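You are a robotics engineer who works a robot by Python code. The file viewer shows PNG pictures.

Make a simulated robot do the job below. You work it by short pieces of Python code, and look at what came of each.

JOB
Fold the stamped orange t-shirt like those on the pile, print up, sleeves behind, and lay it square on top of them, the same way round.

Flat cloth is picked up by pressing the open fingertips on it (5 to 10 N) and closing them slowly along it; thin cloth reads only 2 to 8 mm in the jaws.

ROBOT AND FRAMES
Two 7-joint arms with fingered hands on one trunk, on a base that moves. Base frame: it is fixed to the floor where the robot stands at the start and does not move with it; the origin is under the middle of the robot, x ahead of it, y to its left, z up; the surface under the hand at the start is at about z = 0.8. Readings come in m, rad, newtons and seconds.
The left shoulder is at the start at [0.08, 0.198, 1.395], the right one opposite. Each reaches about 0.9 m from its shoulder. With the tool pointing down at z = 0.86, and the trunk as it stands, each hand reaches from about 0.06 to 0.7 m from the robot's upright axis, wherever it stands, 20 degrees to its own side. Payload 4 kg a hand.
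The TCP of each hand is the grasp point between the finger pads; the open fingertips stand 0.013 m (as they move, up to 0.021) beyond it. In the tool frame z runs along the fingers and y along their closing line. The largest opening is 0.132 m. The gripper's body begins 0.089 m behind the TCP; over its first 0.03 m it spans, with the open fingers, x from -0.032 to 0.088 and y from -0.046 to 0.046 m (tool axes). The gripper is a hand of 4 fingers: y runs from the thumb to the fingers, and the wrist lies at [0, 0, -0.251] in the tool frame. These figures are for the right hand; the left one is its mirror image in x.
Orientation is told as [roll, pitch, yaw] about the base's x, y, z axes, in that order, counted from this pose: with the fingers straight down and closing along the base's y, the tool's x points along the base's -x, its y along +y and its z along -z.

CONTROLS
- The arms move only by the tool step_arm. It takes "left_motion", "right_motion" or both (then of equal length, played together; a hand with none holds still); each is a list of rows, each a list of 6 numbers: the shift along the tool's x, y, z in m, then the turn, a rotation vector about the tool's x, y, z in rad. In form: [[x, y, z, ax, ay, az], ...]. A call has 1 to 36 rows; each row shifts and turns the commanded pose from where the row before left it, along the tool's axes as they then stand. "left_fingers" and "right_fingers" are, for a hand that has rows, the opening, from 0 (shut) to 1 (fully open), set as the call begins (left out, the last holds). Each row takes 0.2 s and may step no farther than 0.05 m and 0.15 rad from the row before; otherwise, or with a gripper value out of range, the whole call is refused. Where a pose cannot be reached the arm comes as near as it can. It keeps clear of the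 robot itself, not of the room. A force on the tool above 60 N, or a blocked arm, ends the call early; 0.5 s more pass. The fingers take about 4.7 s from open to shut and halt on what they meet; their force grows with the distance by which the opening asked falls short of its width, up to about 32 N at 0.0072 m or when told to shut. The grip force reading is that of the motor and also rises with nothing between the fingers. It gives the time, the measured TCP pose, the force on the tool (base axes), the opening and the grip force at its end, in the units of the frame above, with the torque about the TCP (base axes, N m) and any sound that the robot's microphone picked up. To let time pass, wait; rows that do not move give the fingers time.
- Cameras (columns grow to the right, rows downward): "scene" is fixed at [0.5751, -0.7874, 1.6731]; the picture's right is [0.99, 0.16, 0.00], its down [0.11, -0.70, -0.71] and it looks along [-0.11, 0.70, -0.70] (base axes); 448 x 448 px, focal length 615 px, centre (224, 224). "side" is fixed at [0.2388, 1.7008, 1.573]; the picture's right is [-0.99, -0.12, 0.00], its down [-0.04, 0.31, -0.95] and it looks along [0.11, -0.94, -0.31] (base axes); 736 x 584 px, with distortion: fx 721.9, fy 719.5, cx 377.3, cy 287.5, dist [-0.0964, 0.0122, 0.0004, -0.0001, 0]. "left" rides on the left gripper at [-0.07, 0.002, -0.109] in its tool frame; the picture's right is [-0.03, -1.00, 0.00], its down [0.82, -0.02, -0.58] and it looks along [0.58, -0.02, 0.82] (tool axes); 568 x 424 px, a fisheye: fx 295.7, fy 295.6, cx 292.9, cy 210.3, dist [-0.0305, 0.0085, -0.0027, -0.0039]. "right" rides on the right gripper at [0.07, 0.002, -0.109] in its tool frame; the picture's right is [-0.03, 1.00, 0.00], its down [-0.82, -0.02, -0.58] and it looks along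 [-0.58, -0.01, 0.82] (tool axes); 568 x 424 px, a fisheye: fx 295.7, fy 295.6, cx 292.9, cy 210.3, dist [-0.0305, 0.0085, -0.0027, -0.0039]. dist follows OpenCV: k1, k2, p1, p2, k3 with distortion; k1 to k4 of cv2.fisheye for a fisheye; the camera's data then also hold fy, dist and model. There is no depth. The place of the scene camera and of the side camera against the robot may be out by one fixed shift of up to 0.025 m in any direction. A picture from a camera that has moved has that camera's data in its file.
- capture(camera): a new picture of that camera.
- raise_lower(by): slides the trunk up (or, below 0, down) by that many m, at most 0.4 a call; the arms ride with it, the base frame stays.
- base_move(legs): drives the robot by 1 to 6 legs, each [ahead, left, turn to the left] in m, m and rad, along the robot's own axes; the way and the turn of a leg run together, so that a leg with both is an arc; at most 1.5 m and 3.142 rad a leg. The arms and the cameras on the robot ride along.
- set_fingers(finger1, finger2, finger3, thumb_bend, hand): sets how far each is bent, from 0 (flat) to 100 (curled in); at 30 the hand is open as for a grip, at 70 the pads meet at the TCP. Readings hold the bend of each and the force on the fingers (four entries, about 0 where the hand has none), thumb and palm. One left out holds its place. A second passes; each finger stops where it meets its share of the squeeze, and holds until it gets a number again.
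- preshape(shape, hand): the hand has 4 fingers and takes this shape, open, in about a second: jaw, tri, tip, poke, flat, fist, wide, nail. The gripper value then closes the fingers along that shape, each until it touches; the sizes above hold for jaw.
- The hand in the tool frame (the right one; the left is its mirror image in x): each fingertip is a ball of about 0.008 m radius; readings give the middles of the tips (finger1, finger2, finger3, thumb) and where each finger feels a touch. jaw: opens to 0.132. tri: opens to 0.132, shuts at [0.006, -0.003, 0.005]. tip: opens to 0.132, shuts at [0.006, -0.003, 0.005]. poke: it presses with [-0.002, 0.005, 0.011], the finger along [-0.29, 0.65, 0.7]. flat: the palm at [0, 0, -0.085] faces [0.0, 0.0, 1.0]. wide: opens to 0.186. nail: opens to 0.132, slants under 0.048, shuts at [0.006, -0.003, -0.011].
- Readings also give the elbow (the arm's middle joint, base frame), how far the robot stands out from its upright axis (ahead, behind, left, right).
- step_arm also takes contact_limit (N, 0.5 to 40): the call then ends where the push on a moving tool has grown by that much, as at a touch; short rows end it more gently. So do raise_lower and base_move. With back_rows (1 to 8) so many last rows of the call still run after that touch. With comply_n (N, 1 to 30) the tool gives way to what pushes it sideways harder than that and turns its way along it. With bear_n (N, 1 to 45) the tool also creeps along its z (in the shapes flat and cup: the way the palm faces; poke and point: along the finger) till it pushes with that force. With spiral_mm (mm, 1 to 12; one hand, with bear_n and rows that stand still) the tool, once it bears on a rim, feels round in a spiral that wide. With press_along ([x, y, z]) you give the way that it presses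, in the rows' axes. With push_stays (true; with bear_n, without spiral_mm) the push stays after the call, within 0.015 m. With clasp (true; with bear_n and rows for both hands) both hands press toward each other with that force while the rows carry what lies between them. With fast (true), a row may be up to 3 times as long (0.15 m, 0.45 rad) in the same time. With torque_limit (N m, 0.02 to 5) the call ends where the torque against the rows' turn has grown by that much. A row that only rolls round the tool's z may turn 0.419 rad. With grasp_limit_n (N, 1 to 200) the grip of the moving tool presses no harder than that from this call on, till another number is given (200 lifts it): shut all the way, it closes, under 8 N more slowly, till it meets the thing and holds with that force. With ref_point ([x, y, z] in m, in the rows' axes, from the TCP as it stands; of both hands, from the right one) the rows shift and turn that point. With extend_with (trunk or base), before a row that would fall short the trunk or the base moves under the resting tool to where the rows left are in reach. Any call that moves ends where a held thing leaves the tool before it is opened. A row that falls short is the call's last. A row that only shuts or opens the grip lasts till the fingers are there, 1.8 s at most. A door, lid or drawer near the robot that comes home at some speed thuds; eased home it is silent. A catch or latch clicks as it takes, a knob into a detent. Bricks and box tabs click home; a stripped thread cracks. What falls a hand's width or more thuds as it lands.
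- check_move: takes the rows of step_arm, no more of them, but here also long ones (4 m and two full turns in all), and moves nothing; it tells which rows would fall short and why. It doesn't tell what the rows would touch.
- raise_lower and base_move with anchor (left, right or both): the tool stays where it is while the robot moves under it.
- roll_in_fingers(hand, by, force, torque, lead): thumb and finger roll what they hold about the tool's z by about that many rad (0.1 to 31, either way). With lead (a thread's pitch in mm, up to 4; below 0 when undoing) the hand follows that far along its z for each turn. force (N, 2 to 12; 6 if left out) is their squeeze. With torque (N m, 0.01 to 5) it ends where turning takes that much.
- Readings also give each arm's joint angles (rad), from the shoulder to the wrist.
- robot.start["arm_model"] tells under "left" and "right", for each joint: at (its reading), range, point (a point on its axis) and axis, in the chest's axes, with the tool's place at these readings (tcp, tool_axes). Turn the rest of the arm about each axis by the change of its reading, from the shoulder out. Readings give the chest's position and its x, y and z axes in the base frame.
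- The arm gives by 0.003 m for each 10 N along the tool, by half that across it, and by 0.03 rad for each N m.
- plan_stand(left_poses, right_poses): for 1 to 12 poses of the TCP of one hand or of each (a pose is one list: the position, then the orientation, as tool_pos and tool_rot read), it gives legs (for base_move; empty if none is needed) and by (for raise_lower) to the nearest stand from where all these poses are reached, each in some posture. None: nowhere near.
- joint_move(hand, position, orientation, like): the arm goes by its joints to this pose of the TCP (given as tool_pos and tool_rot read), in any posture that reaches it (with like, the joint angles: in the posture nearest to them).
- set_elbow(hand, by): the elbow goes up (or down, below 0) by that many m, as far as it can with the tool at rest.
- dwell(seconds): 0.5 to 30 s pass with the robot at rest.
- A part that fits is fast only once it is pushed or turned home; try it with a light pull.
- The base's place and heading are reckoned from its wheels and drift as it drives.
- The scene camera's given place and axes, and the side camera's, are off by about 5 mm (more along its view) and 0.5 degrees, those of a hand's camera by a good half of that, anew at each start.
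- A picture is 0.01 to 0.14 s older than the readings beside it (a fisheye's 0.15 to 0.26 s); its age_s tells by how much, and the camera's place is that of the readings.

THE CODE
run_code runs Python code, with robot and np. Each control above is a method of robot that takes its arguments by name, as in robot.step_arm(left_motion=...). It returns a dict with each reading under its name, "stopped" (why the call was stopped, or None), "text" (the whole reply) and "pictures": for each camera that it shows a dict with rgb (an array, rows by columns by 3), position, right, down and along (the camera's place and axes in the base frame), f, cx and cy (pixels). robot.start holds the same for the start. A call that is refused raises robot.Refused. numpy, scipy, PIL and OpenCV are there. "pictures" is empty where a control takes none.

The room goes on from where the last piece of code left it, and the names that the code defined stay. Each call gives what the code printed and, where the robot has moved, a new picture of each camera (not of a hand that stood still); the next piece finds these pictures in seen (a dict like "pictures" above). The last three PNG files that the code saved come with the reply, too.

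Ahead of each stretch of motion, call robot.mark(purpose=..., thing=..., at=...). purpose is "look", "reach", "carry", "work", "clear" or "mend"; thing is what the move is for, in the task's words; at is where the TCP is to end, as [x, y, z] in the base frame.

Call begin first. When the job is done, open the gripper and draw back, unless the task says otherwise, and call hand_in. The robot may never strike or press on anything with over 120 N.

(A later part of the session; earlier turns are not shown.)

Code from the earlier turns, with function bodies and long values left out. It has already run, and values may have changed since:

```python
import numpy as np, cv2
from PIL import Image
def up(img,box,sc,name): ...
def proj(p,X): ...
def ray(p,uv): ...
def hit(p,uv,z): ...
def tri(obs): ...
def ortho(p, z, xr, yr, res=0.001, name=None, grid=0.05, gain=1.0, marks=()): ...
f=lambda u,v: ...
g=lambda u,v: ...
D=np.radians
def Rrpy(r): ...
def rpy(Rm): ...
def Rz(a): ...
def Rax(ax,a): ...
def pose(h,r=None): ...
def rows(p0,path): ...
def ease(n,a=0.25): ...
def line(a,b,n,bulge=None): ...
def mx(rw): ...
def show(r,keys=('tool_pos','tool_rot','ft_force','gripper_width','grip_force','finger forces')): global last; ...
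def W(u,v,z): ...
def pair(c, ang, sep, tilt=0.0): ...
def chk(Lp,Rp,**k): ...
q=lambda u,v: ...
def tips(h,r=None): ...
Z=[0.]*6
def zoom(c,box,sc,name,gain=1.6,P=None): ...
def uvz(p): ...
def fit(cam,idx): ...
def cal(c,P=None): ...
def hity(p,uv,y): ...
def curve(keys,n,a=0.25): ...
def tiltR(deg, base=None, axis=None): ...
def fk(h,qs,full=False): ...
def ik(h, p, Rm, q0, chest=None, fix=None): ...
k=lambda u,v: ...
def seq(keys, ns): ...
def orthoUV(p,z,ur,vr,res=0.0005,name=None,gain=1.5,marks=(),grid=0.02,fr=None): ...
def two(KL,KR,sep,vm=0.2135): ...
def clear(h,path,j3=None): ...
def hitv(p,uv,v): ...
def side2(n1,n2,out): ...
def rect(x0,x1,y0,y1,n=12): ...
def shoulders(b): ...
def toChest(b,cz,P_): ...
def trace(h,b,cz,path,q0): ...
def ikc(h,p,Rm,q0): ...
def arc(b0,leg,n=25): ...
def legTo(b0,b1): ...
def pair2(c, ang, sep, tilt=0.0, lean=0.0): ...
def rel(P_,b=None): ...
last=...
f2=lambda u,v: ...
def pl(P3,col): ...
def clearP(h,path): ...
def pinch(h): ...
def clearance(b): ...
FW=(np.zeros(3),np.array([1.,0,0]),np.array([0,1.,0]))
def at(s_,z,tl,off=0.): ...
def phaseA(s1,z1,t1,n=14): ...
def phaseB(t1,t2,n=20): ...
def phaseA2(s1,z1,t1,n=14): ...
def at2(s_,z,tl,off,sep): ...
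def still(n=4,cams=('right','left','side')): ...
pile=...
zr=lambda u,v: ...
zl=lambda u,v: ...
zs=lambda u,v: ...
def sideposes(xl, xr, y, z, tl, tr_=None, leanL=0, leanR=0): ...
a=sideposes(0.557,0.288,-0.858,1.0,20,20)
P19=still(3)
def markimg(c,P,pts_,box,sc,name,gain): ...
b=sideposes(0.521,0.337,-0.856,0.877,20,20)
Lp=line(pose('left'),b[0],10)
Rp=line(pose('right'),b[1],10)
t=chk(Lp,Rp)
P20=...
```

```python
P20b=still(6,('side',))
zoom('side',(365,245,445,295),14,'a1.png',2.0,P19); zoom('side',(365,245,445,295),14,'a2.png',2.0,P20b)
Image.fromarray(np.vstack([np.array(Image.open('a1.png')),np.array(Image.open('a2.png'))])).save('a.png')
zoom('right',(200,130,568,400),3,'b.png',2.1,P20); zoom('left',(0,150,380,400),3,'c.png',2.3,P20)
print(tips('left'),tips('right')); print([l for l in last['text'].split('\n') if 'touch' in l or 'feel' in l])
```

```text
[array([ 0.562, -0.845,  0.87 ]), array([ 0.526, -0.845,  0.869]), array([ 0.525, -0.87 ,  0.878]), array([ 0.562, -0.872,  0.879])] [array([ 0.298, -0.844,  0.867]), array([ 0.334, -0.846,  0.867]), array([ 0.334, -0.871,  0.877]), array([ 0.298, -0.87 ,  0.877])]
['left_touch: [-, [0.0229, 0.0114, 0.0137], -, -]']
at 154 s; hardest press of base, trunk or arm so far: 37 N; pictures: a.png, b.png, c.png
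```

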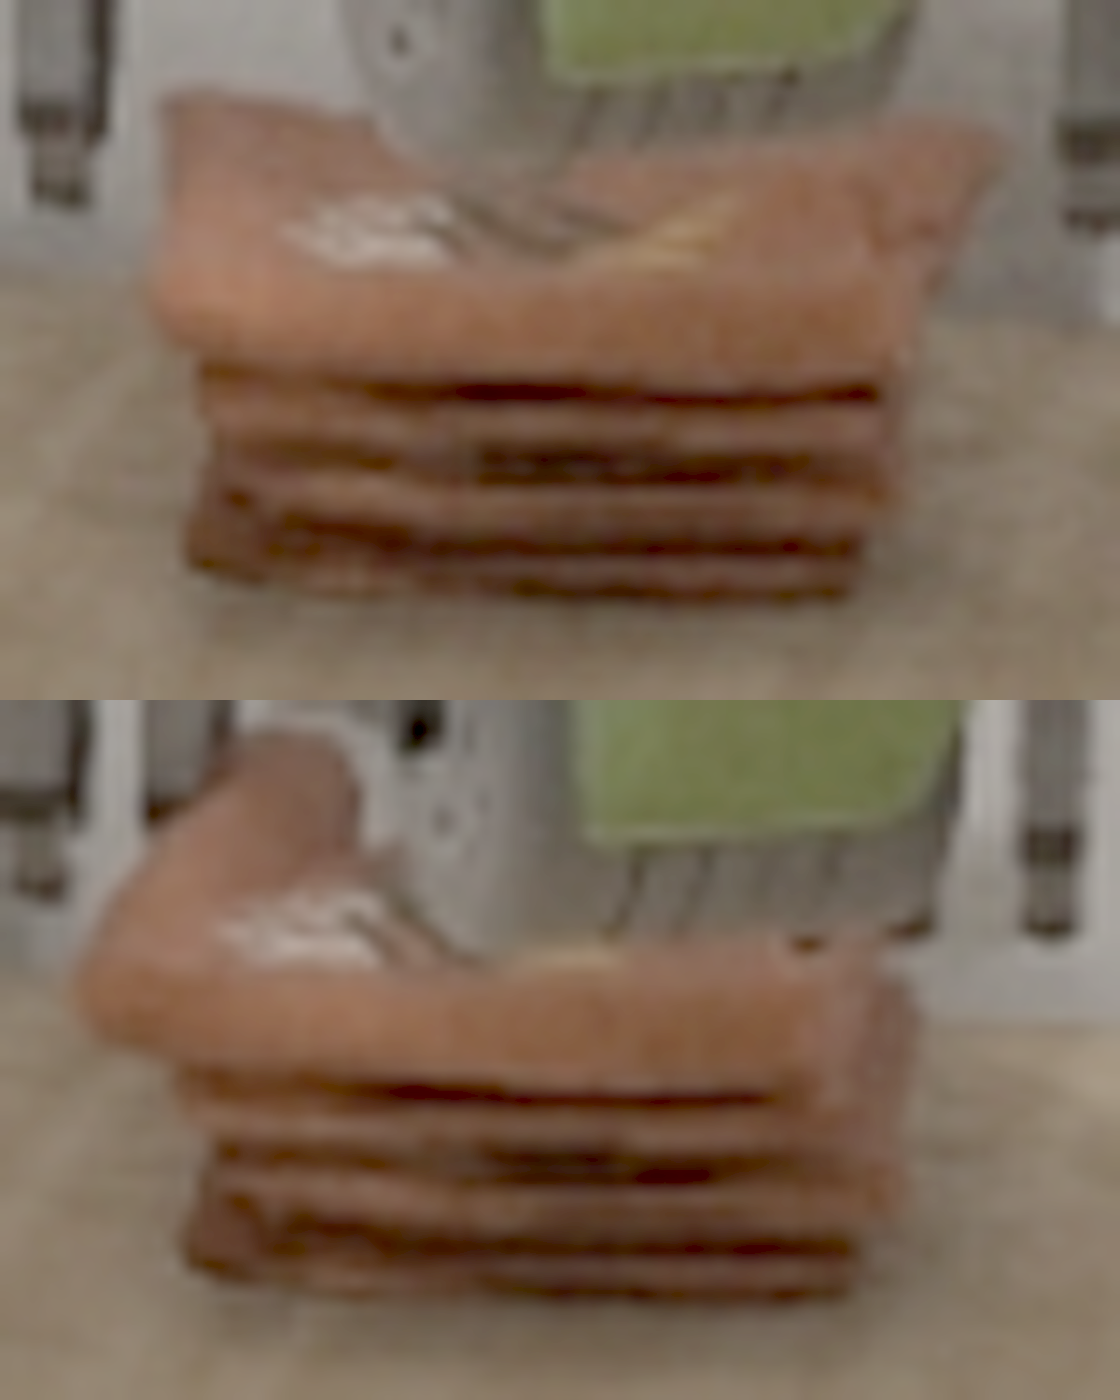

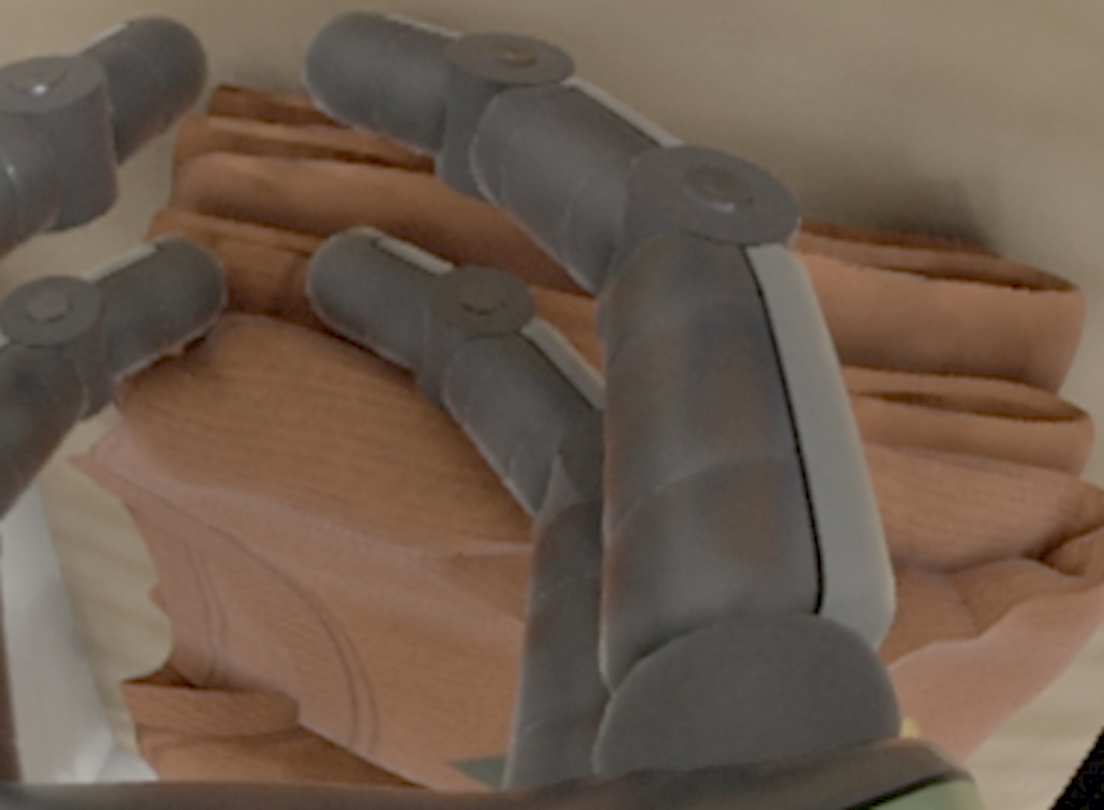

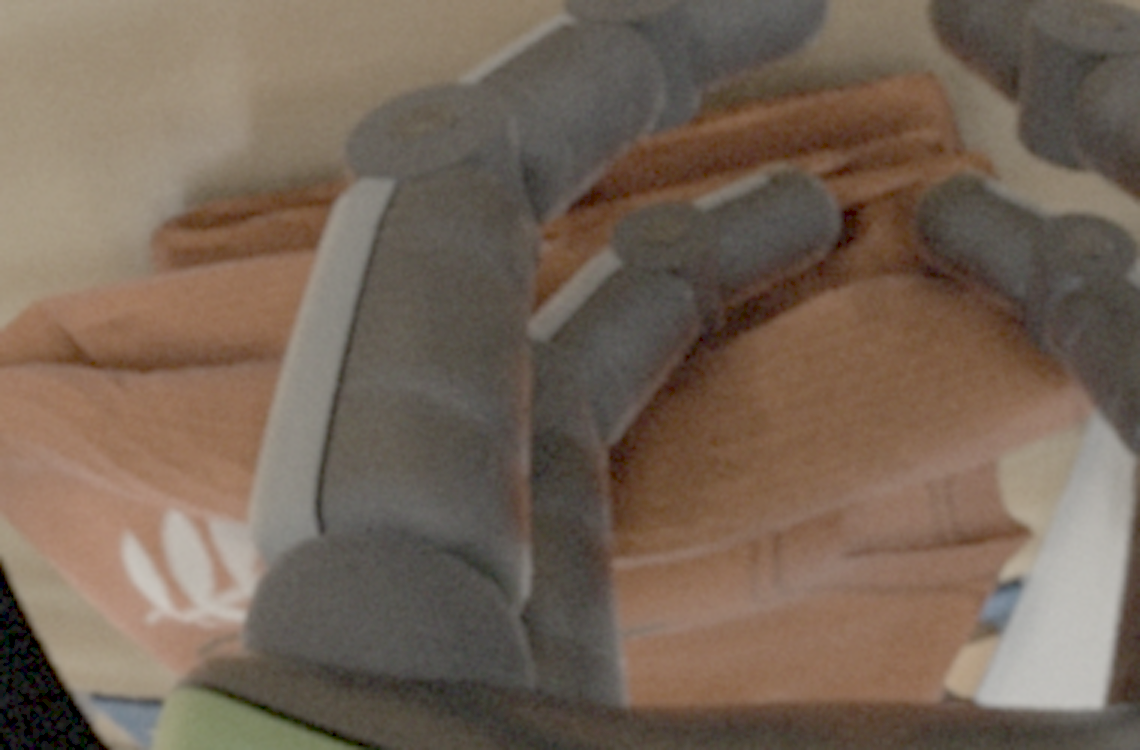

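```python
a=sideposes(0.556,0.297,-0.853,0.89,20,20)
Lp=line(pose('left'),a[0],7); Rp=line(pose('right'),a[1],7)
a2=sideposes(0.556,0.297,-0.78,1.01,16,16)
Lp2=line(a[0],a2[0],12,bulge=[0.005,-0.012,0.008]); Rp2=line(a[1],a2[1],12,bulge=[-0.005,-0.012,0.008])
t=chk(Lp+Lp2,Rp+Rp2); print(t); cl=clearP('left',Lp+Lp2); cr=clearP('right',Rp+Rp2); print(cl[-1],cr[-1])
if t.startswith('every'):
    robot.mark(purpose="clear",thing="folded orange t-shirt, hands off and up",at=[float(x) for x in a2[1][0]])
    r=show(robot.step_arm(left_motion=rows(pose('left'),Lp),right_motion=rows(pose('right'),Rp)))
    r=show(robot.step_arm(left_motion=rows(pose('left'),Lp2),right_motion=rows(pose('right'),Rp2),left_fingers=0.9,right_fingers=0.9))
    print(r['left_elbow'],r['right_elbow'])
```

```text
every row is in reach
[ 0.201  0.213  0.     0.119  0.823  0.986  0.289  2.403  2.343 -1.293] [ 0.147 -0.169  0.    -0.388  0.454  1.292  0.525  1.656  2.837 -0.649]
t 155.5 stopped None
left {'tool_pos': [0.5733, -0.8539, 0.8874], 'tool_rot': [-0.351, 0.002, 0.0], 'ft_force': [0.0, -0.2, 0.4], 'gripper_width': 0.014, 'grip_force': 0.1, 'finger forces': [0.0, 0.0, 0.0, 0.0, 0.1, 0.0]}
right {'tool_pos': [0.2786, -0.8526, 0.8891], 'tool_rot': [-0.351, -0.003, 0.0], 'ft_force': [0.7, 0.1, -0.3], 'gripper_width': 0.0124, 'grip_force': 0.0, 'finger forces': [0.1, 0.0, 0.0, 0.0, 0.1, 0.1]}
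chest [0.1053, -0.2086, 1.168] base [0.0995, -0.2044, -1.215]
t 158.4 stopped None
left {'tool_pos': [0.5747, -0.7798, 1.0106], 'tool_rot': [-0.281, -0.002, 0.002], 'ft_force': [0.1, -2.6, 0.1], 'gripper_width': 0.1184, 'grip_force': 0.0, 'finger forces': [0.1, 0.0, 0.1, 0.0, 0.0, 0.1]}
right {'tool_pos': [0.2796, -0.7798, 1.0104], 'tool_rot': [-0.279, -0.002, 0.0], 'ft_force': [0.2, 0.1, -0.1], 'gripper_width': 0.1168, 'grip_force': 0.1, 'finger forces': [0.1, 0.1, 0.1, 0.0, 0.1, 0.0]}
chest [0.1053, -0.2082, 1.168] base [0.0995, -0.2044, -1.215]
[0.444, -0.458, 1.126] [0.104, -0.52, 1.082]
at 158 s; hardest press of base, trunk or arm so far: 37 N; pictures: scene, right, left, side
```

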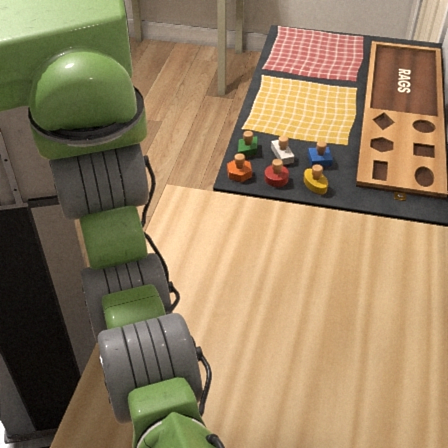

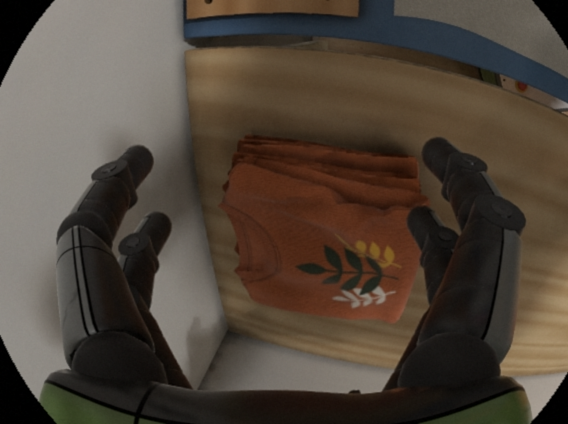

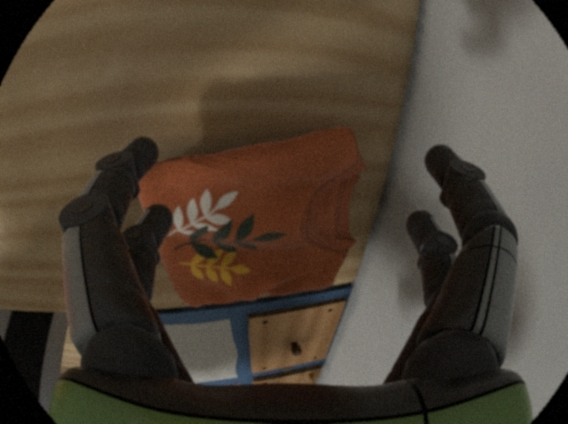

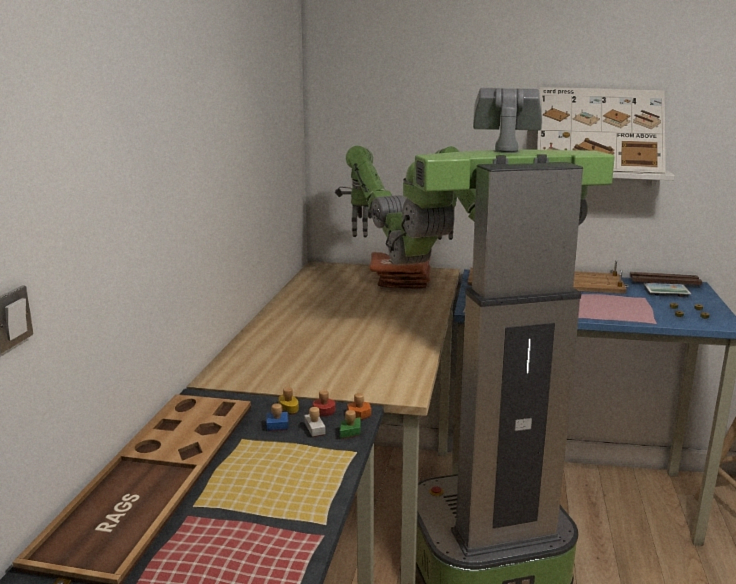

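```python
P21=still()
zoom('right',(190,115,450,340),4.2,'a1.png',2.0,P21); zoom('left',(130,110,390,335),4.2,'a2.png',2.1,P21)
Image.fromarray(np.vstack([np.array(Image.open('a1.png')),np.array(Image.open('a2.png'))])).save('a.png')
zoom('side',(365,245,445,295),14,'a1.png',2.0,P19); zoom('side',(365,245,445,295),14,'a2.png',2.0,P21)
Image.fromarray(np.vstack([np.array(Image.open('a1.png')),np.array(Image.open('a2.png'))])).save('b.png')
ims=[orthoUV(p,0.882,(0.28,0.58),(-0.96,-0.64),res=0.0005,gain=g_,fr=FW,marks=pile) for p,g_ in((P21['left'],2.0),(P21['right'],2.0))]
Image.fromarray(np.hstack(ims)).save('c.png')
```

```text
at 158 s; hardest press of base, trunk or arm so far: 37 N; pictures: a2.png, b.png, c.png
```

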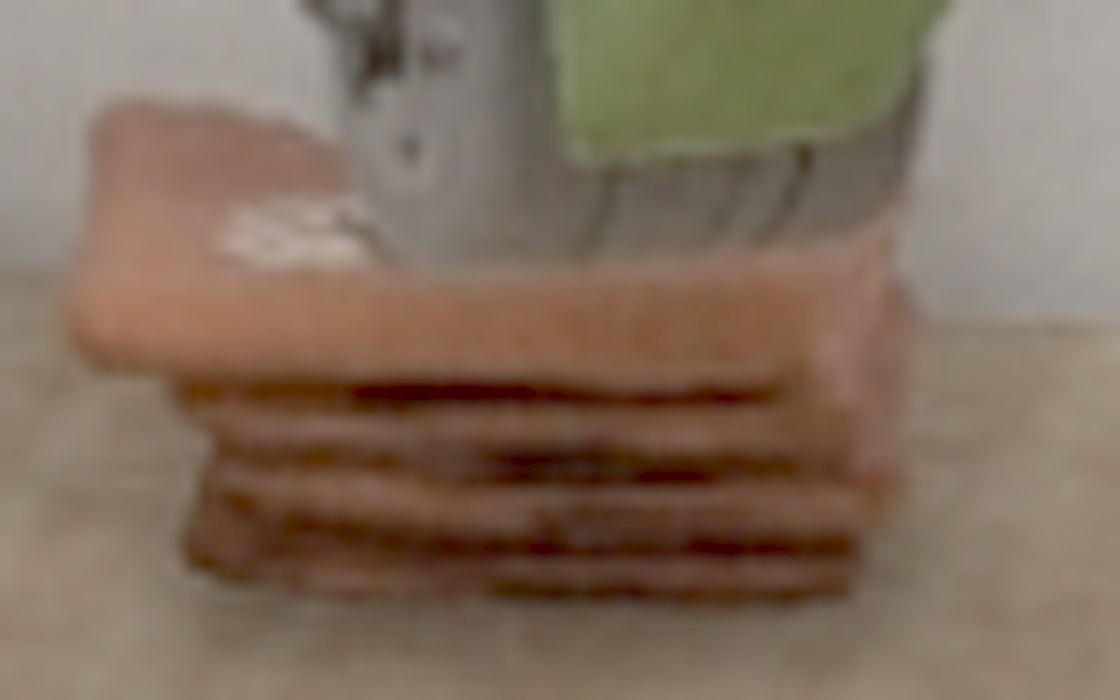

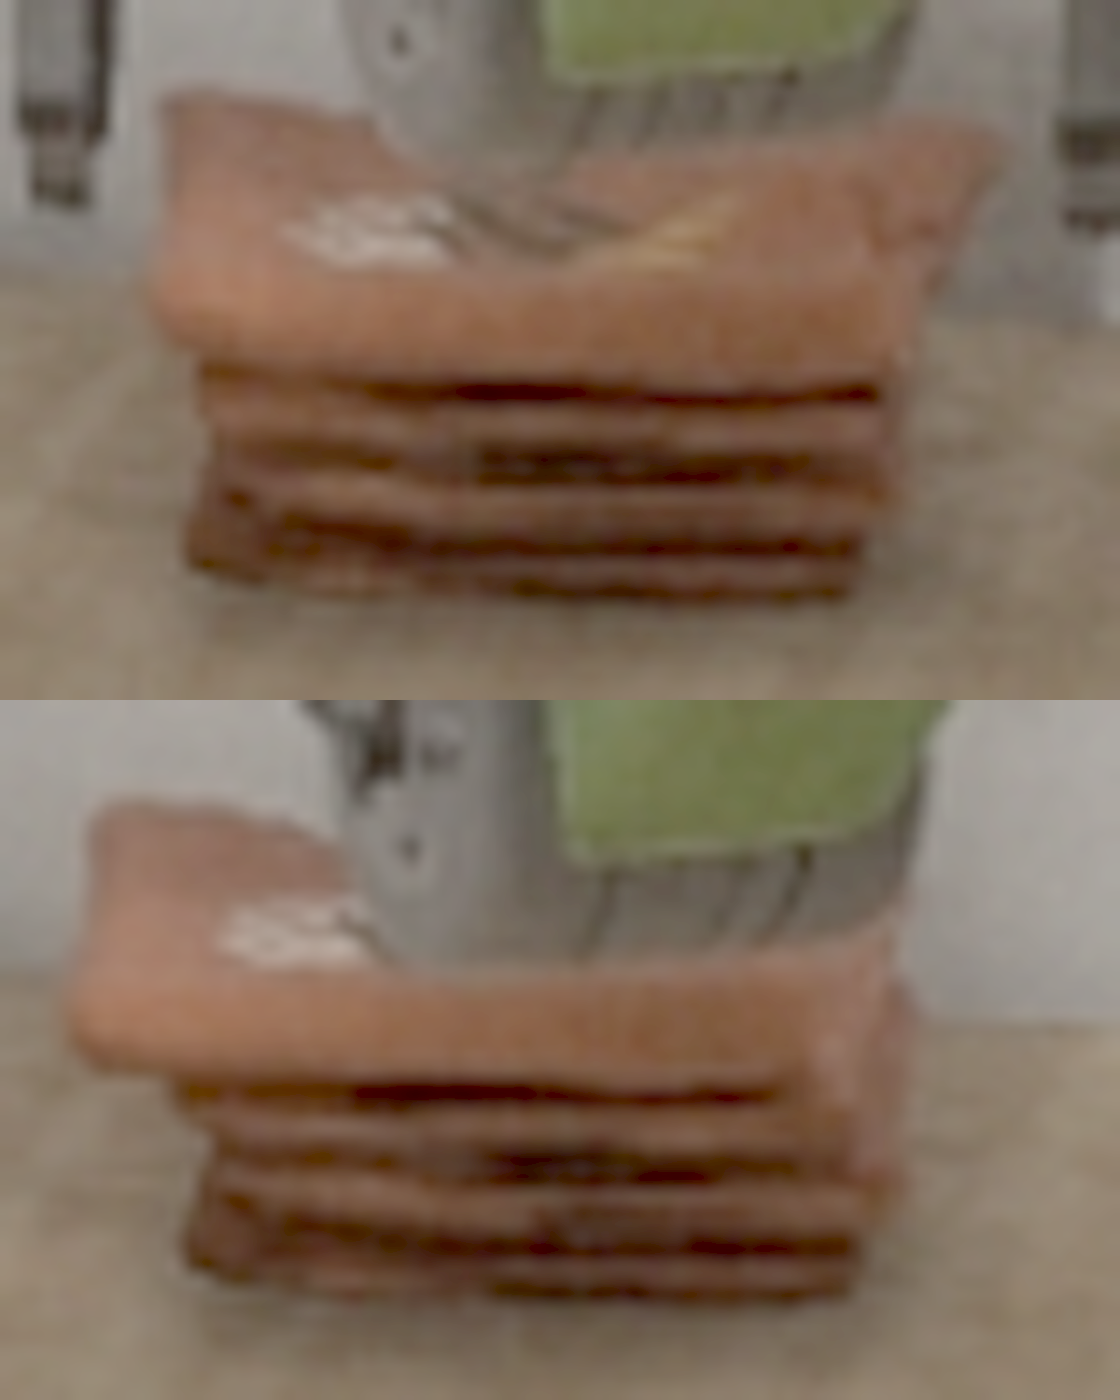

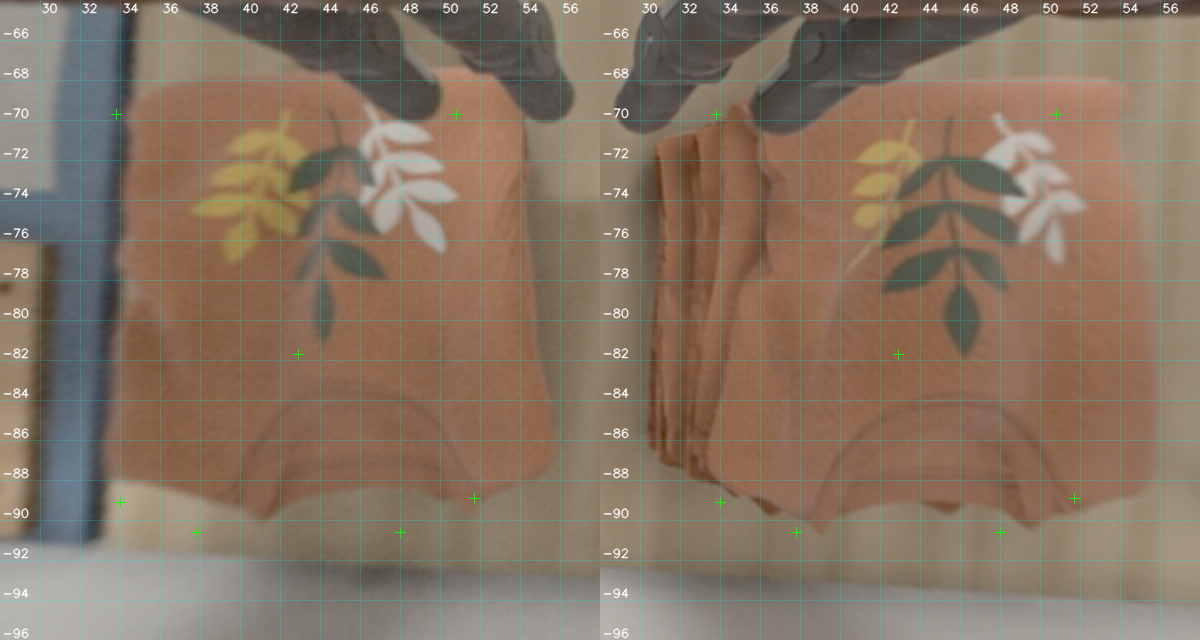

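```python
Ll=P21['left']; Rr=P21['right']; Sx=cal('side',P21)
print('edge +x',[np.round(hit(Ll,p,z),3).tolist() for p in((205,154),(250,145),(300,135),(345,128)) for z in(0.868,0.882)])
print('side',hity(Sx,(365+72/14,245+310/14),-0.69),hity(Sx,(365+90/14,245+130/14),-0.875))
def leftpaddle(x_,y,z,tl=7,yaw=6.0):
    Rm=Rz(D(yaw))@Rax([1,0,0],D(-tl))@Rrpy([0,0,0]); return (np.array([x_,y,z])-0.018*Rm[:,0],Rm)
p0=leftpaddle(0.567,-0.79,0.882); p1=leftpaddle(0.530,-0.79,0.882)
A1=line(pose('left'),p0,14,bulge=[0.006,0,0]); A2=line(p0,p1,9)
c=robot.check_move(left_motion=rows(pose('left'),A1+A2)); print(c['text']); print(clearP('left',A1+A2)[[13,-1]])
```

```text
edge +x [[0.537, -0.74, 0.868], [0.543, -0.741, 0.882], [0.541, -0.781, 0.868], [0.547, -0.779, 0.882], [0.546, -0.828, 0.868], [0.552, -0.824, 0.882], [0.551, -0.874, 0.868], [0.556, -0.867, 0.882]]
side [ 0.538 -0.69   0.88 ] [ 0.557 -0.875  0.876]
every row is in reach
left fingertips at the last pose, as now bent (base frame): [[0.559, -0.72, 0.869], [0.523, -0.725, 0.869], [0.536, -0.857, 0.885], [0.572, -0.853, 0.885]]
[[ 0.209  0.21   0.     0.095  0.893  0.609  0.328  2.451  2.126 -1.07 ]
 [ 0.197  0.202  0.     0.038  0.779  0.73   0.364  2.406  2.191 -1.052]]
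at 158 s; hardest press of base, trunk or arm so far: 37 N; pictures: scene, side
```

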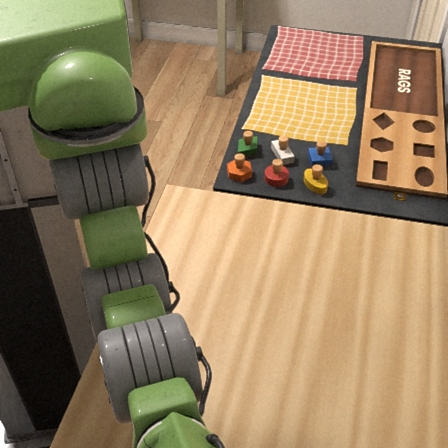

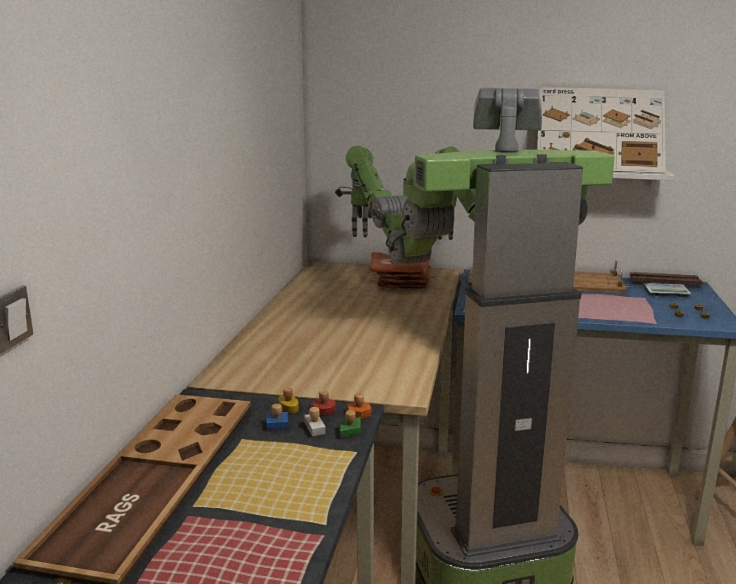

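```python
robot.mark(purpose="mend",thing="folded orange t-shirt, slide it back square on the pile",at=[float(x) for x in p1[0]])
r=show(robot.step_arm(left_motion=rows(pose('left'),A1),left_fingers=0.36))
print(tips('left'))
if r['stopped'] is None and min(p[2] for p in tips('left'))>0.871:
    r=show(robot.step_arm(left_motion=rows(pose('left'),line(pose('left'),p1,9)),contact_limit=7))
    print(tips('left'))
    P22=still(3)
    zoom('right',(190,115,450,340),4.2,'a.png',2.0,P22); zoom('left',(90,150,500,400),2.7,'b.png',2.2,P22)
    orthoUV(P22['right'],0.882,(0.28,0.58),(-0.96,-0.64),res=0.0004,gain=2.0,fr=FW,marks=pile,name='c.png')
```

```text
t 161.4 stopped None
left {'tool_pos': [0.5846, -0.7879, 0.8818], 'tool_rot': [-0.122, 0.002, 0.098], 'ft_force': [2.4, -0.8, 1.1], 'gripper_width': 0.0472, 'grip_force': 0.0, 'finger forces': [0.1, 0.1, 0.0, 0.0, 0.1, 0.1]}
right {'tool_pos': [0.2797, -0.7799, 1.0105], 'tool_rot': [-0.279, -0.002, 0.0], 'ft_force': [-1.1, 0.8, 0.5], 'gripper_width': 0.1168, 'grip_force': 0.1, 'finger forces': [0.0, 0.0, 0.0, 0.0, 0.1, 0.1]}
chest [0.1054, -0.2083, 1.168] base [0.0995, -0.2044, -1.215]
[array([ 0.599, -0.756,  0.873]), array([ 0.564, -0.759,  0.873]), array([ 0.57 , -0.82 ,  0.881]), array([ 0.605, -0.817,  0.881])]
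t 164.3 stopped None
left {'tool_pos': [0.5478, -0.7889, 0.8826], 'tool_rot': [-0.122, 0.002, 0.105], 'ft_force': [-1.8, 0.1, -0.3], 'gripper_width': 0.0476, 'grip_force': 0.0, 'finger forces': [0.0, 0.0, 0.0, 0.0, 0.1, 0.1]}
right {'tool_pos': [0.2796, -0.7799, 1.0105], 'tool_rot': [-0.279, -0.002, 0.0], 'ft_force': [-1.3, 0.2, 0.2], 'gripper_width': 0.1168, 'grip_force': 0.0, 'finger forces': [0.0, 0.0, 0.0, 0.1, 0.0, 0.1]}
chest [0.1053, -0.2082, 1.168] base [0.0995, -0.2044, -1.215]
[array([ 0.562, -0.757,  0.874]), array([ 0.526, -0.759,  0.874]), array([ 0.533, -0.822,  0.882]), array([ 0.568, -0.818,  0.882])]
at 164 s; hardest press of base, trunk or arm so far: 37 N; pictures: scene, left, side, a.png, b.png, c.png
```

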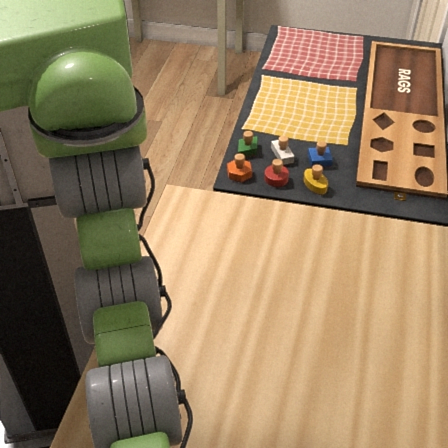

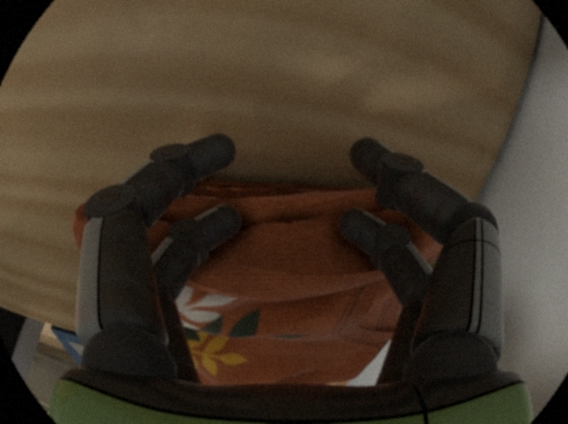

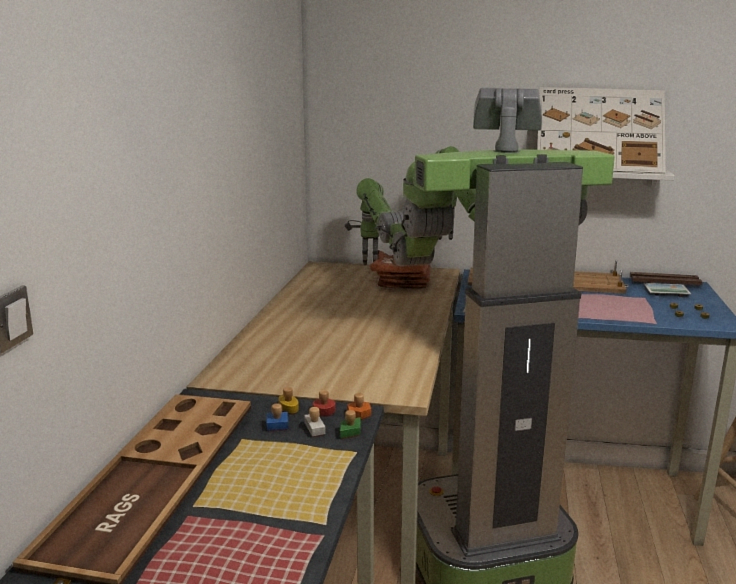

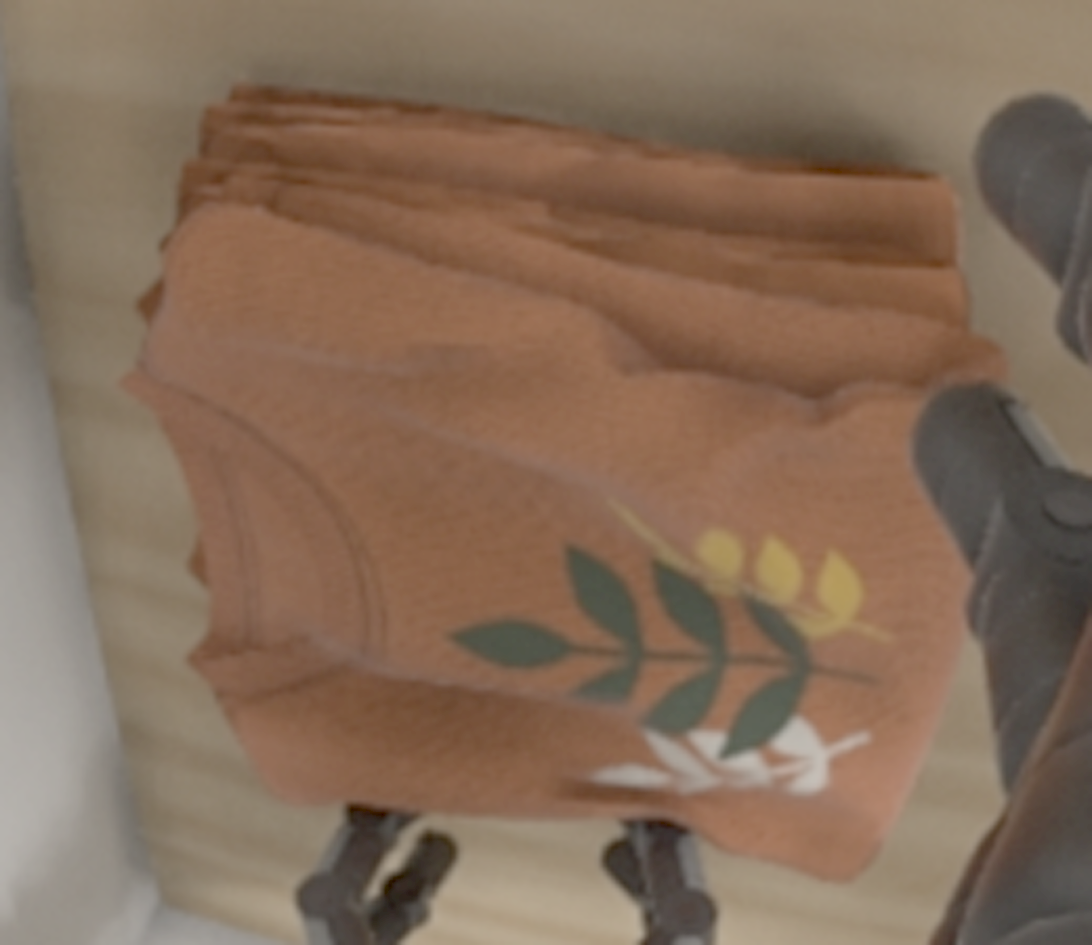

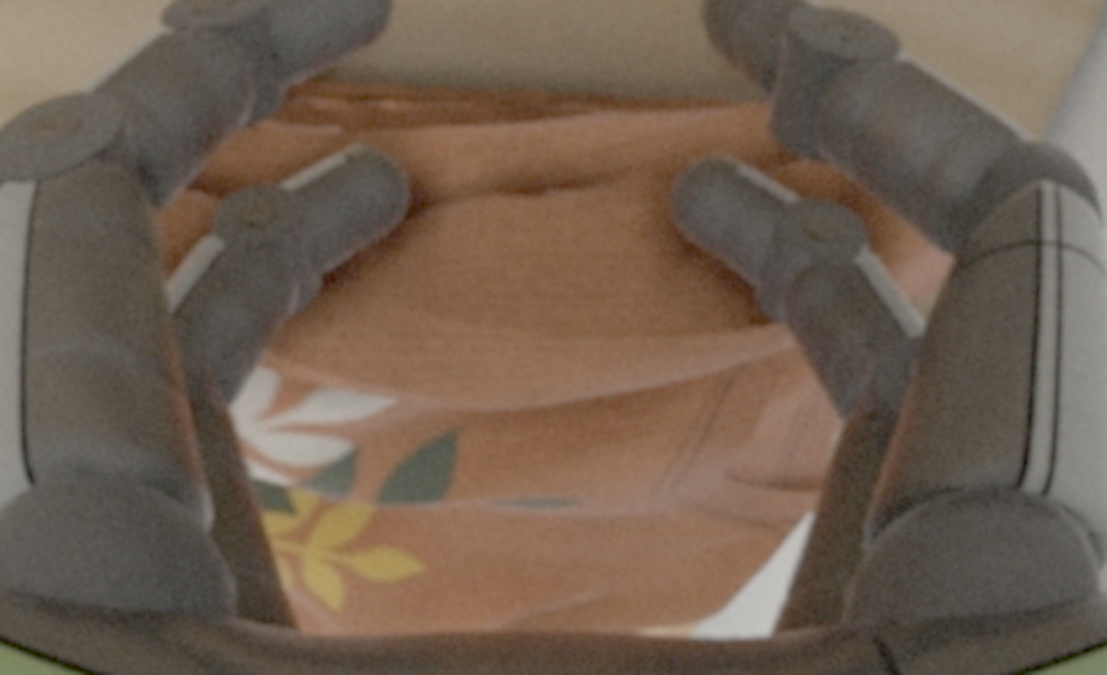

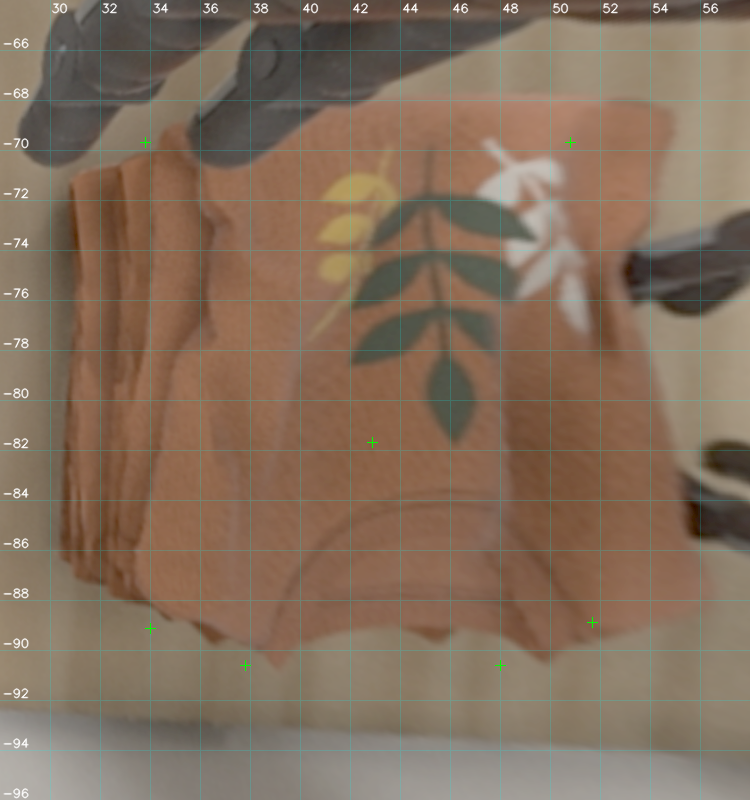

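```python
Rm=Rax([1,0,0],D(-1.0))@Rrpy([0,0,0])
pp=(np.array([0.392,-0.785,0.897]),Rm)
A1=line(pose('right'),pp,12,bulge=[0.015,0,0.012])
c=robot.check_move(right_motion=rows(pose('right'),A1+[(pp[0]+[0,0,-0.015],Rm),(pp[0]+[-0.022,0,-0.015],Rm)])); print(c['text']); print(clearP('right',A1)[-1])
if c['text'].startswith('every'):
    robot.mark(purpose="mend",thing="folded orange t-shirt, draw it back square on the pile",at=[0.371,-0.785,0.883])
    r=show(robot.step_arm(right_motion=rows(pose('right'),A1),right_fingers=0.72))
    f0=r['right_ft_force'][2]
    if r['stopped'] is None:
        r=show(robot.step_arm(right_motion=[[0,0,0.003,0,0,0]]*3+[Z]*6,bear_n=float(np.clip(f0+3,2.5,5))))
        print(r.get('right_mean force'),tips('right'))
```

```text
every row is in reach
right fingertips at the last pose, as now bent (base frame): [[0.352, -0.718, 0.876], [0.388, -0.718, 0.876], [0.388, -0.852, 0.878], [0.352, -0.852, 0.878]]
[ 0.212 -0.134  0.    -0.446  1.073  0.224  0.623  2.176  2.459 -0.156]
t 167.2 stopped None
left {'tool_pos': [0.548, -0.7887, 0.8824], 'tool_rot': [-0.122, 0.002, 0.105], 'ft_force': [-0.3, 0.5, -1.1], 'gripper_width': 0.0476, 'grip_force': 0.1, 'finger forces': [0.0, 0.1, 0.0, 0.0, 0.1, 0.0]}
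right {'tool_pos': [0.3928, -0.7853, 0.8973], 'tool_rot': [-0.019, 0.003, -0.005], 'ft_force': [-0.6, -0.3, 0.0], 'gripper_width': 0.094, 'grip_force': 0.1, 'finger forces': [0.1, 0.1, 0.1, 0.0, 0.1, 0.0]}
chest [0.1057, -0.2084, 1.171] base [0.0995, -0.2044, -1.215]
t 169.3 stopped None
left {'tool_pos': [0.5479, -0.7886, 0.8824], 'tool_rot': [-0.122, 0.002, 0.106], 'ft_force': [-1.1, 0.4, -0.2], 'gripper_width': 0.0476, 'grip_force': 0.1, 'finger forces': [0.0, 0.1, 0.0, 0.0, 0.0, 0.1]}
right {'tool_pos': [0.3925, -0.7853, 0.8868], 'tool_rot': [-0.016, 0.004, -0.005], 'ft_force': [-0.6, 0.2, 2.3], 'gripper_width': 0.0948, 'grip_force': 0.1, 'finger forces': [0.0, 0.0, 0.0, 0.0, 0.0, 0.2]}
chest [0.1056, -0.2082, 1.171] base [0.0995, -0.2044, -1.215]
[0.0, -0.07, 2.47] [array([ 0.374, -0.73 ,  0.881]), array([ 0.411, -0.73 ,  0.881]), array([ 0.41 , -0.84 ,  0.883]), array([ 0.375, -0.841,  0.883])]
at 169 s; hardest press of base, trunk or arm so far: 37 N; pictures: scene, right, side
```

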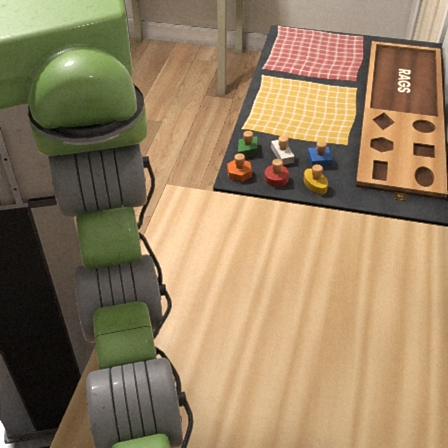

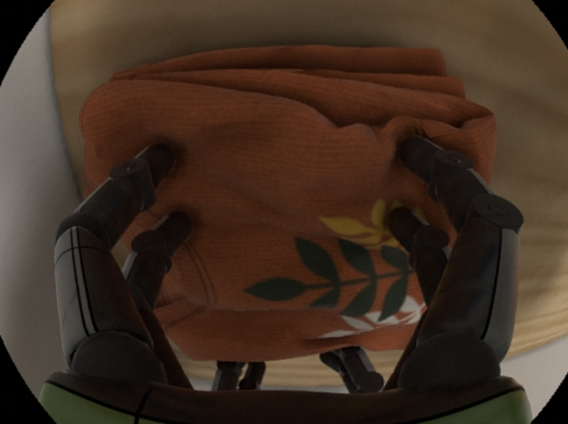

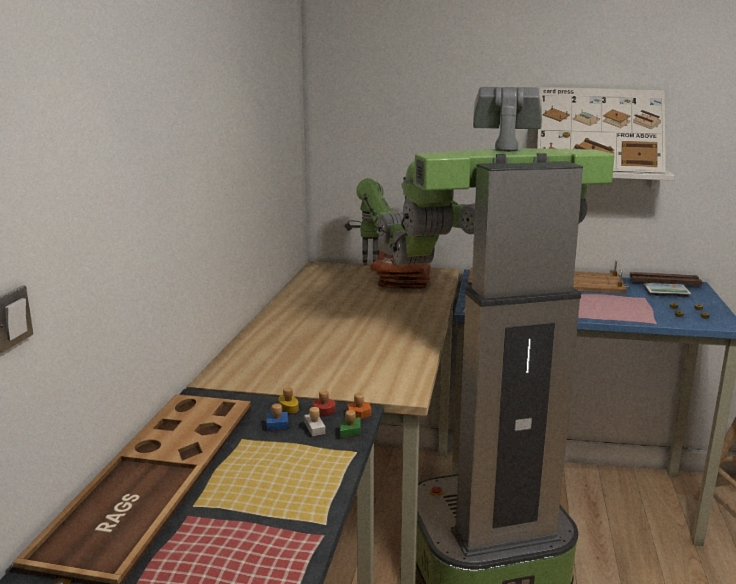

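```python
P23=still(5)
st=[float(x) for x in list(pose('right')[1].T@np.array([-0.002,0,0]))+[0,0,0]]
r=show(robot.step_arm(right_motion=[st]*5+[Z],bear_n=3))
P24=still(5)
def stack(names,out): Image.fromarray(np.vstack([np.array(Image.open(n_)) for n_ in names])).save(out)
def cmp(Pa,Pb):
    zoom('side',(365,255,445,295),13,'t1.png',2.0,Pa); zoom('side',(365,255,445,295),13,'t2.png',2.0,Pb)
    A=np.vstack([np.array(Image.open('t1.png')),np.array(Image.open('t2.png'))])
    ims=[orthoUV(P['right'],0.865,(0.30,0.44),(-0.93,-0.66),res=0.0003,gain=2.1,fr=FW,grid=0.01) for P in(Pa,Pb)]
    zoom('left',(60,160,480,400),2.4,'t1.png',2.2,Pa); zoom('left',(60,160,480,400),2.4,'t2.png',2.2,Pb)
    B=np.vstack([np.array(Image.open('t1.png')),np.array(Image.open('t2.png'))])
    Image.fromarray(A).save('a.png'); Image.fromarray(np.hstack(ims)).save('b.png'); Image.fromarray(B).save('c.png')
cmp(P23,P24)
```

```text
t 171.0 stopped None
left {'tool_pos': [0.5481, -0.7887, 0.8823], 'tool_rot': [-0.122, 0.003, 0.106], 'ft_force': [-1.4, 0.5, -0.3], 'gripper_width': 0.0476, 'grip_force': 0.1, 'finger forces': [0.1, 0.0, 0.0, 0.1, 0.0, 0.0]}
right {'tool_pos': [0.3821, -0.7848, 0.8855], 'tool_rot': [-0.016, 0.002, -0.007], 'ft_force': [2.4, -0.3, 3.5], 'gripper_width': 0.0944, 'grip_force': 0.1, 'finger forces': [0.2, 0.0, 0.1, 0.0, 0.0, 0.1]}
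chest [0.1059, -0.2082, 1.171] base [0.0995, -0.2044, -1.215]
at 171 s; hardest press of base, trunk or arm so far: 37 N; pictures: scene, right, side, a.png, b.png, c.png
```

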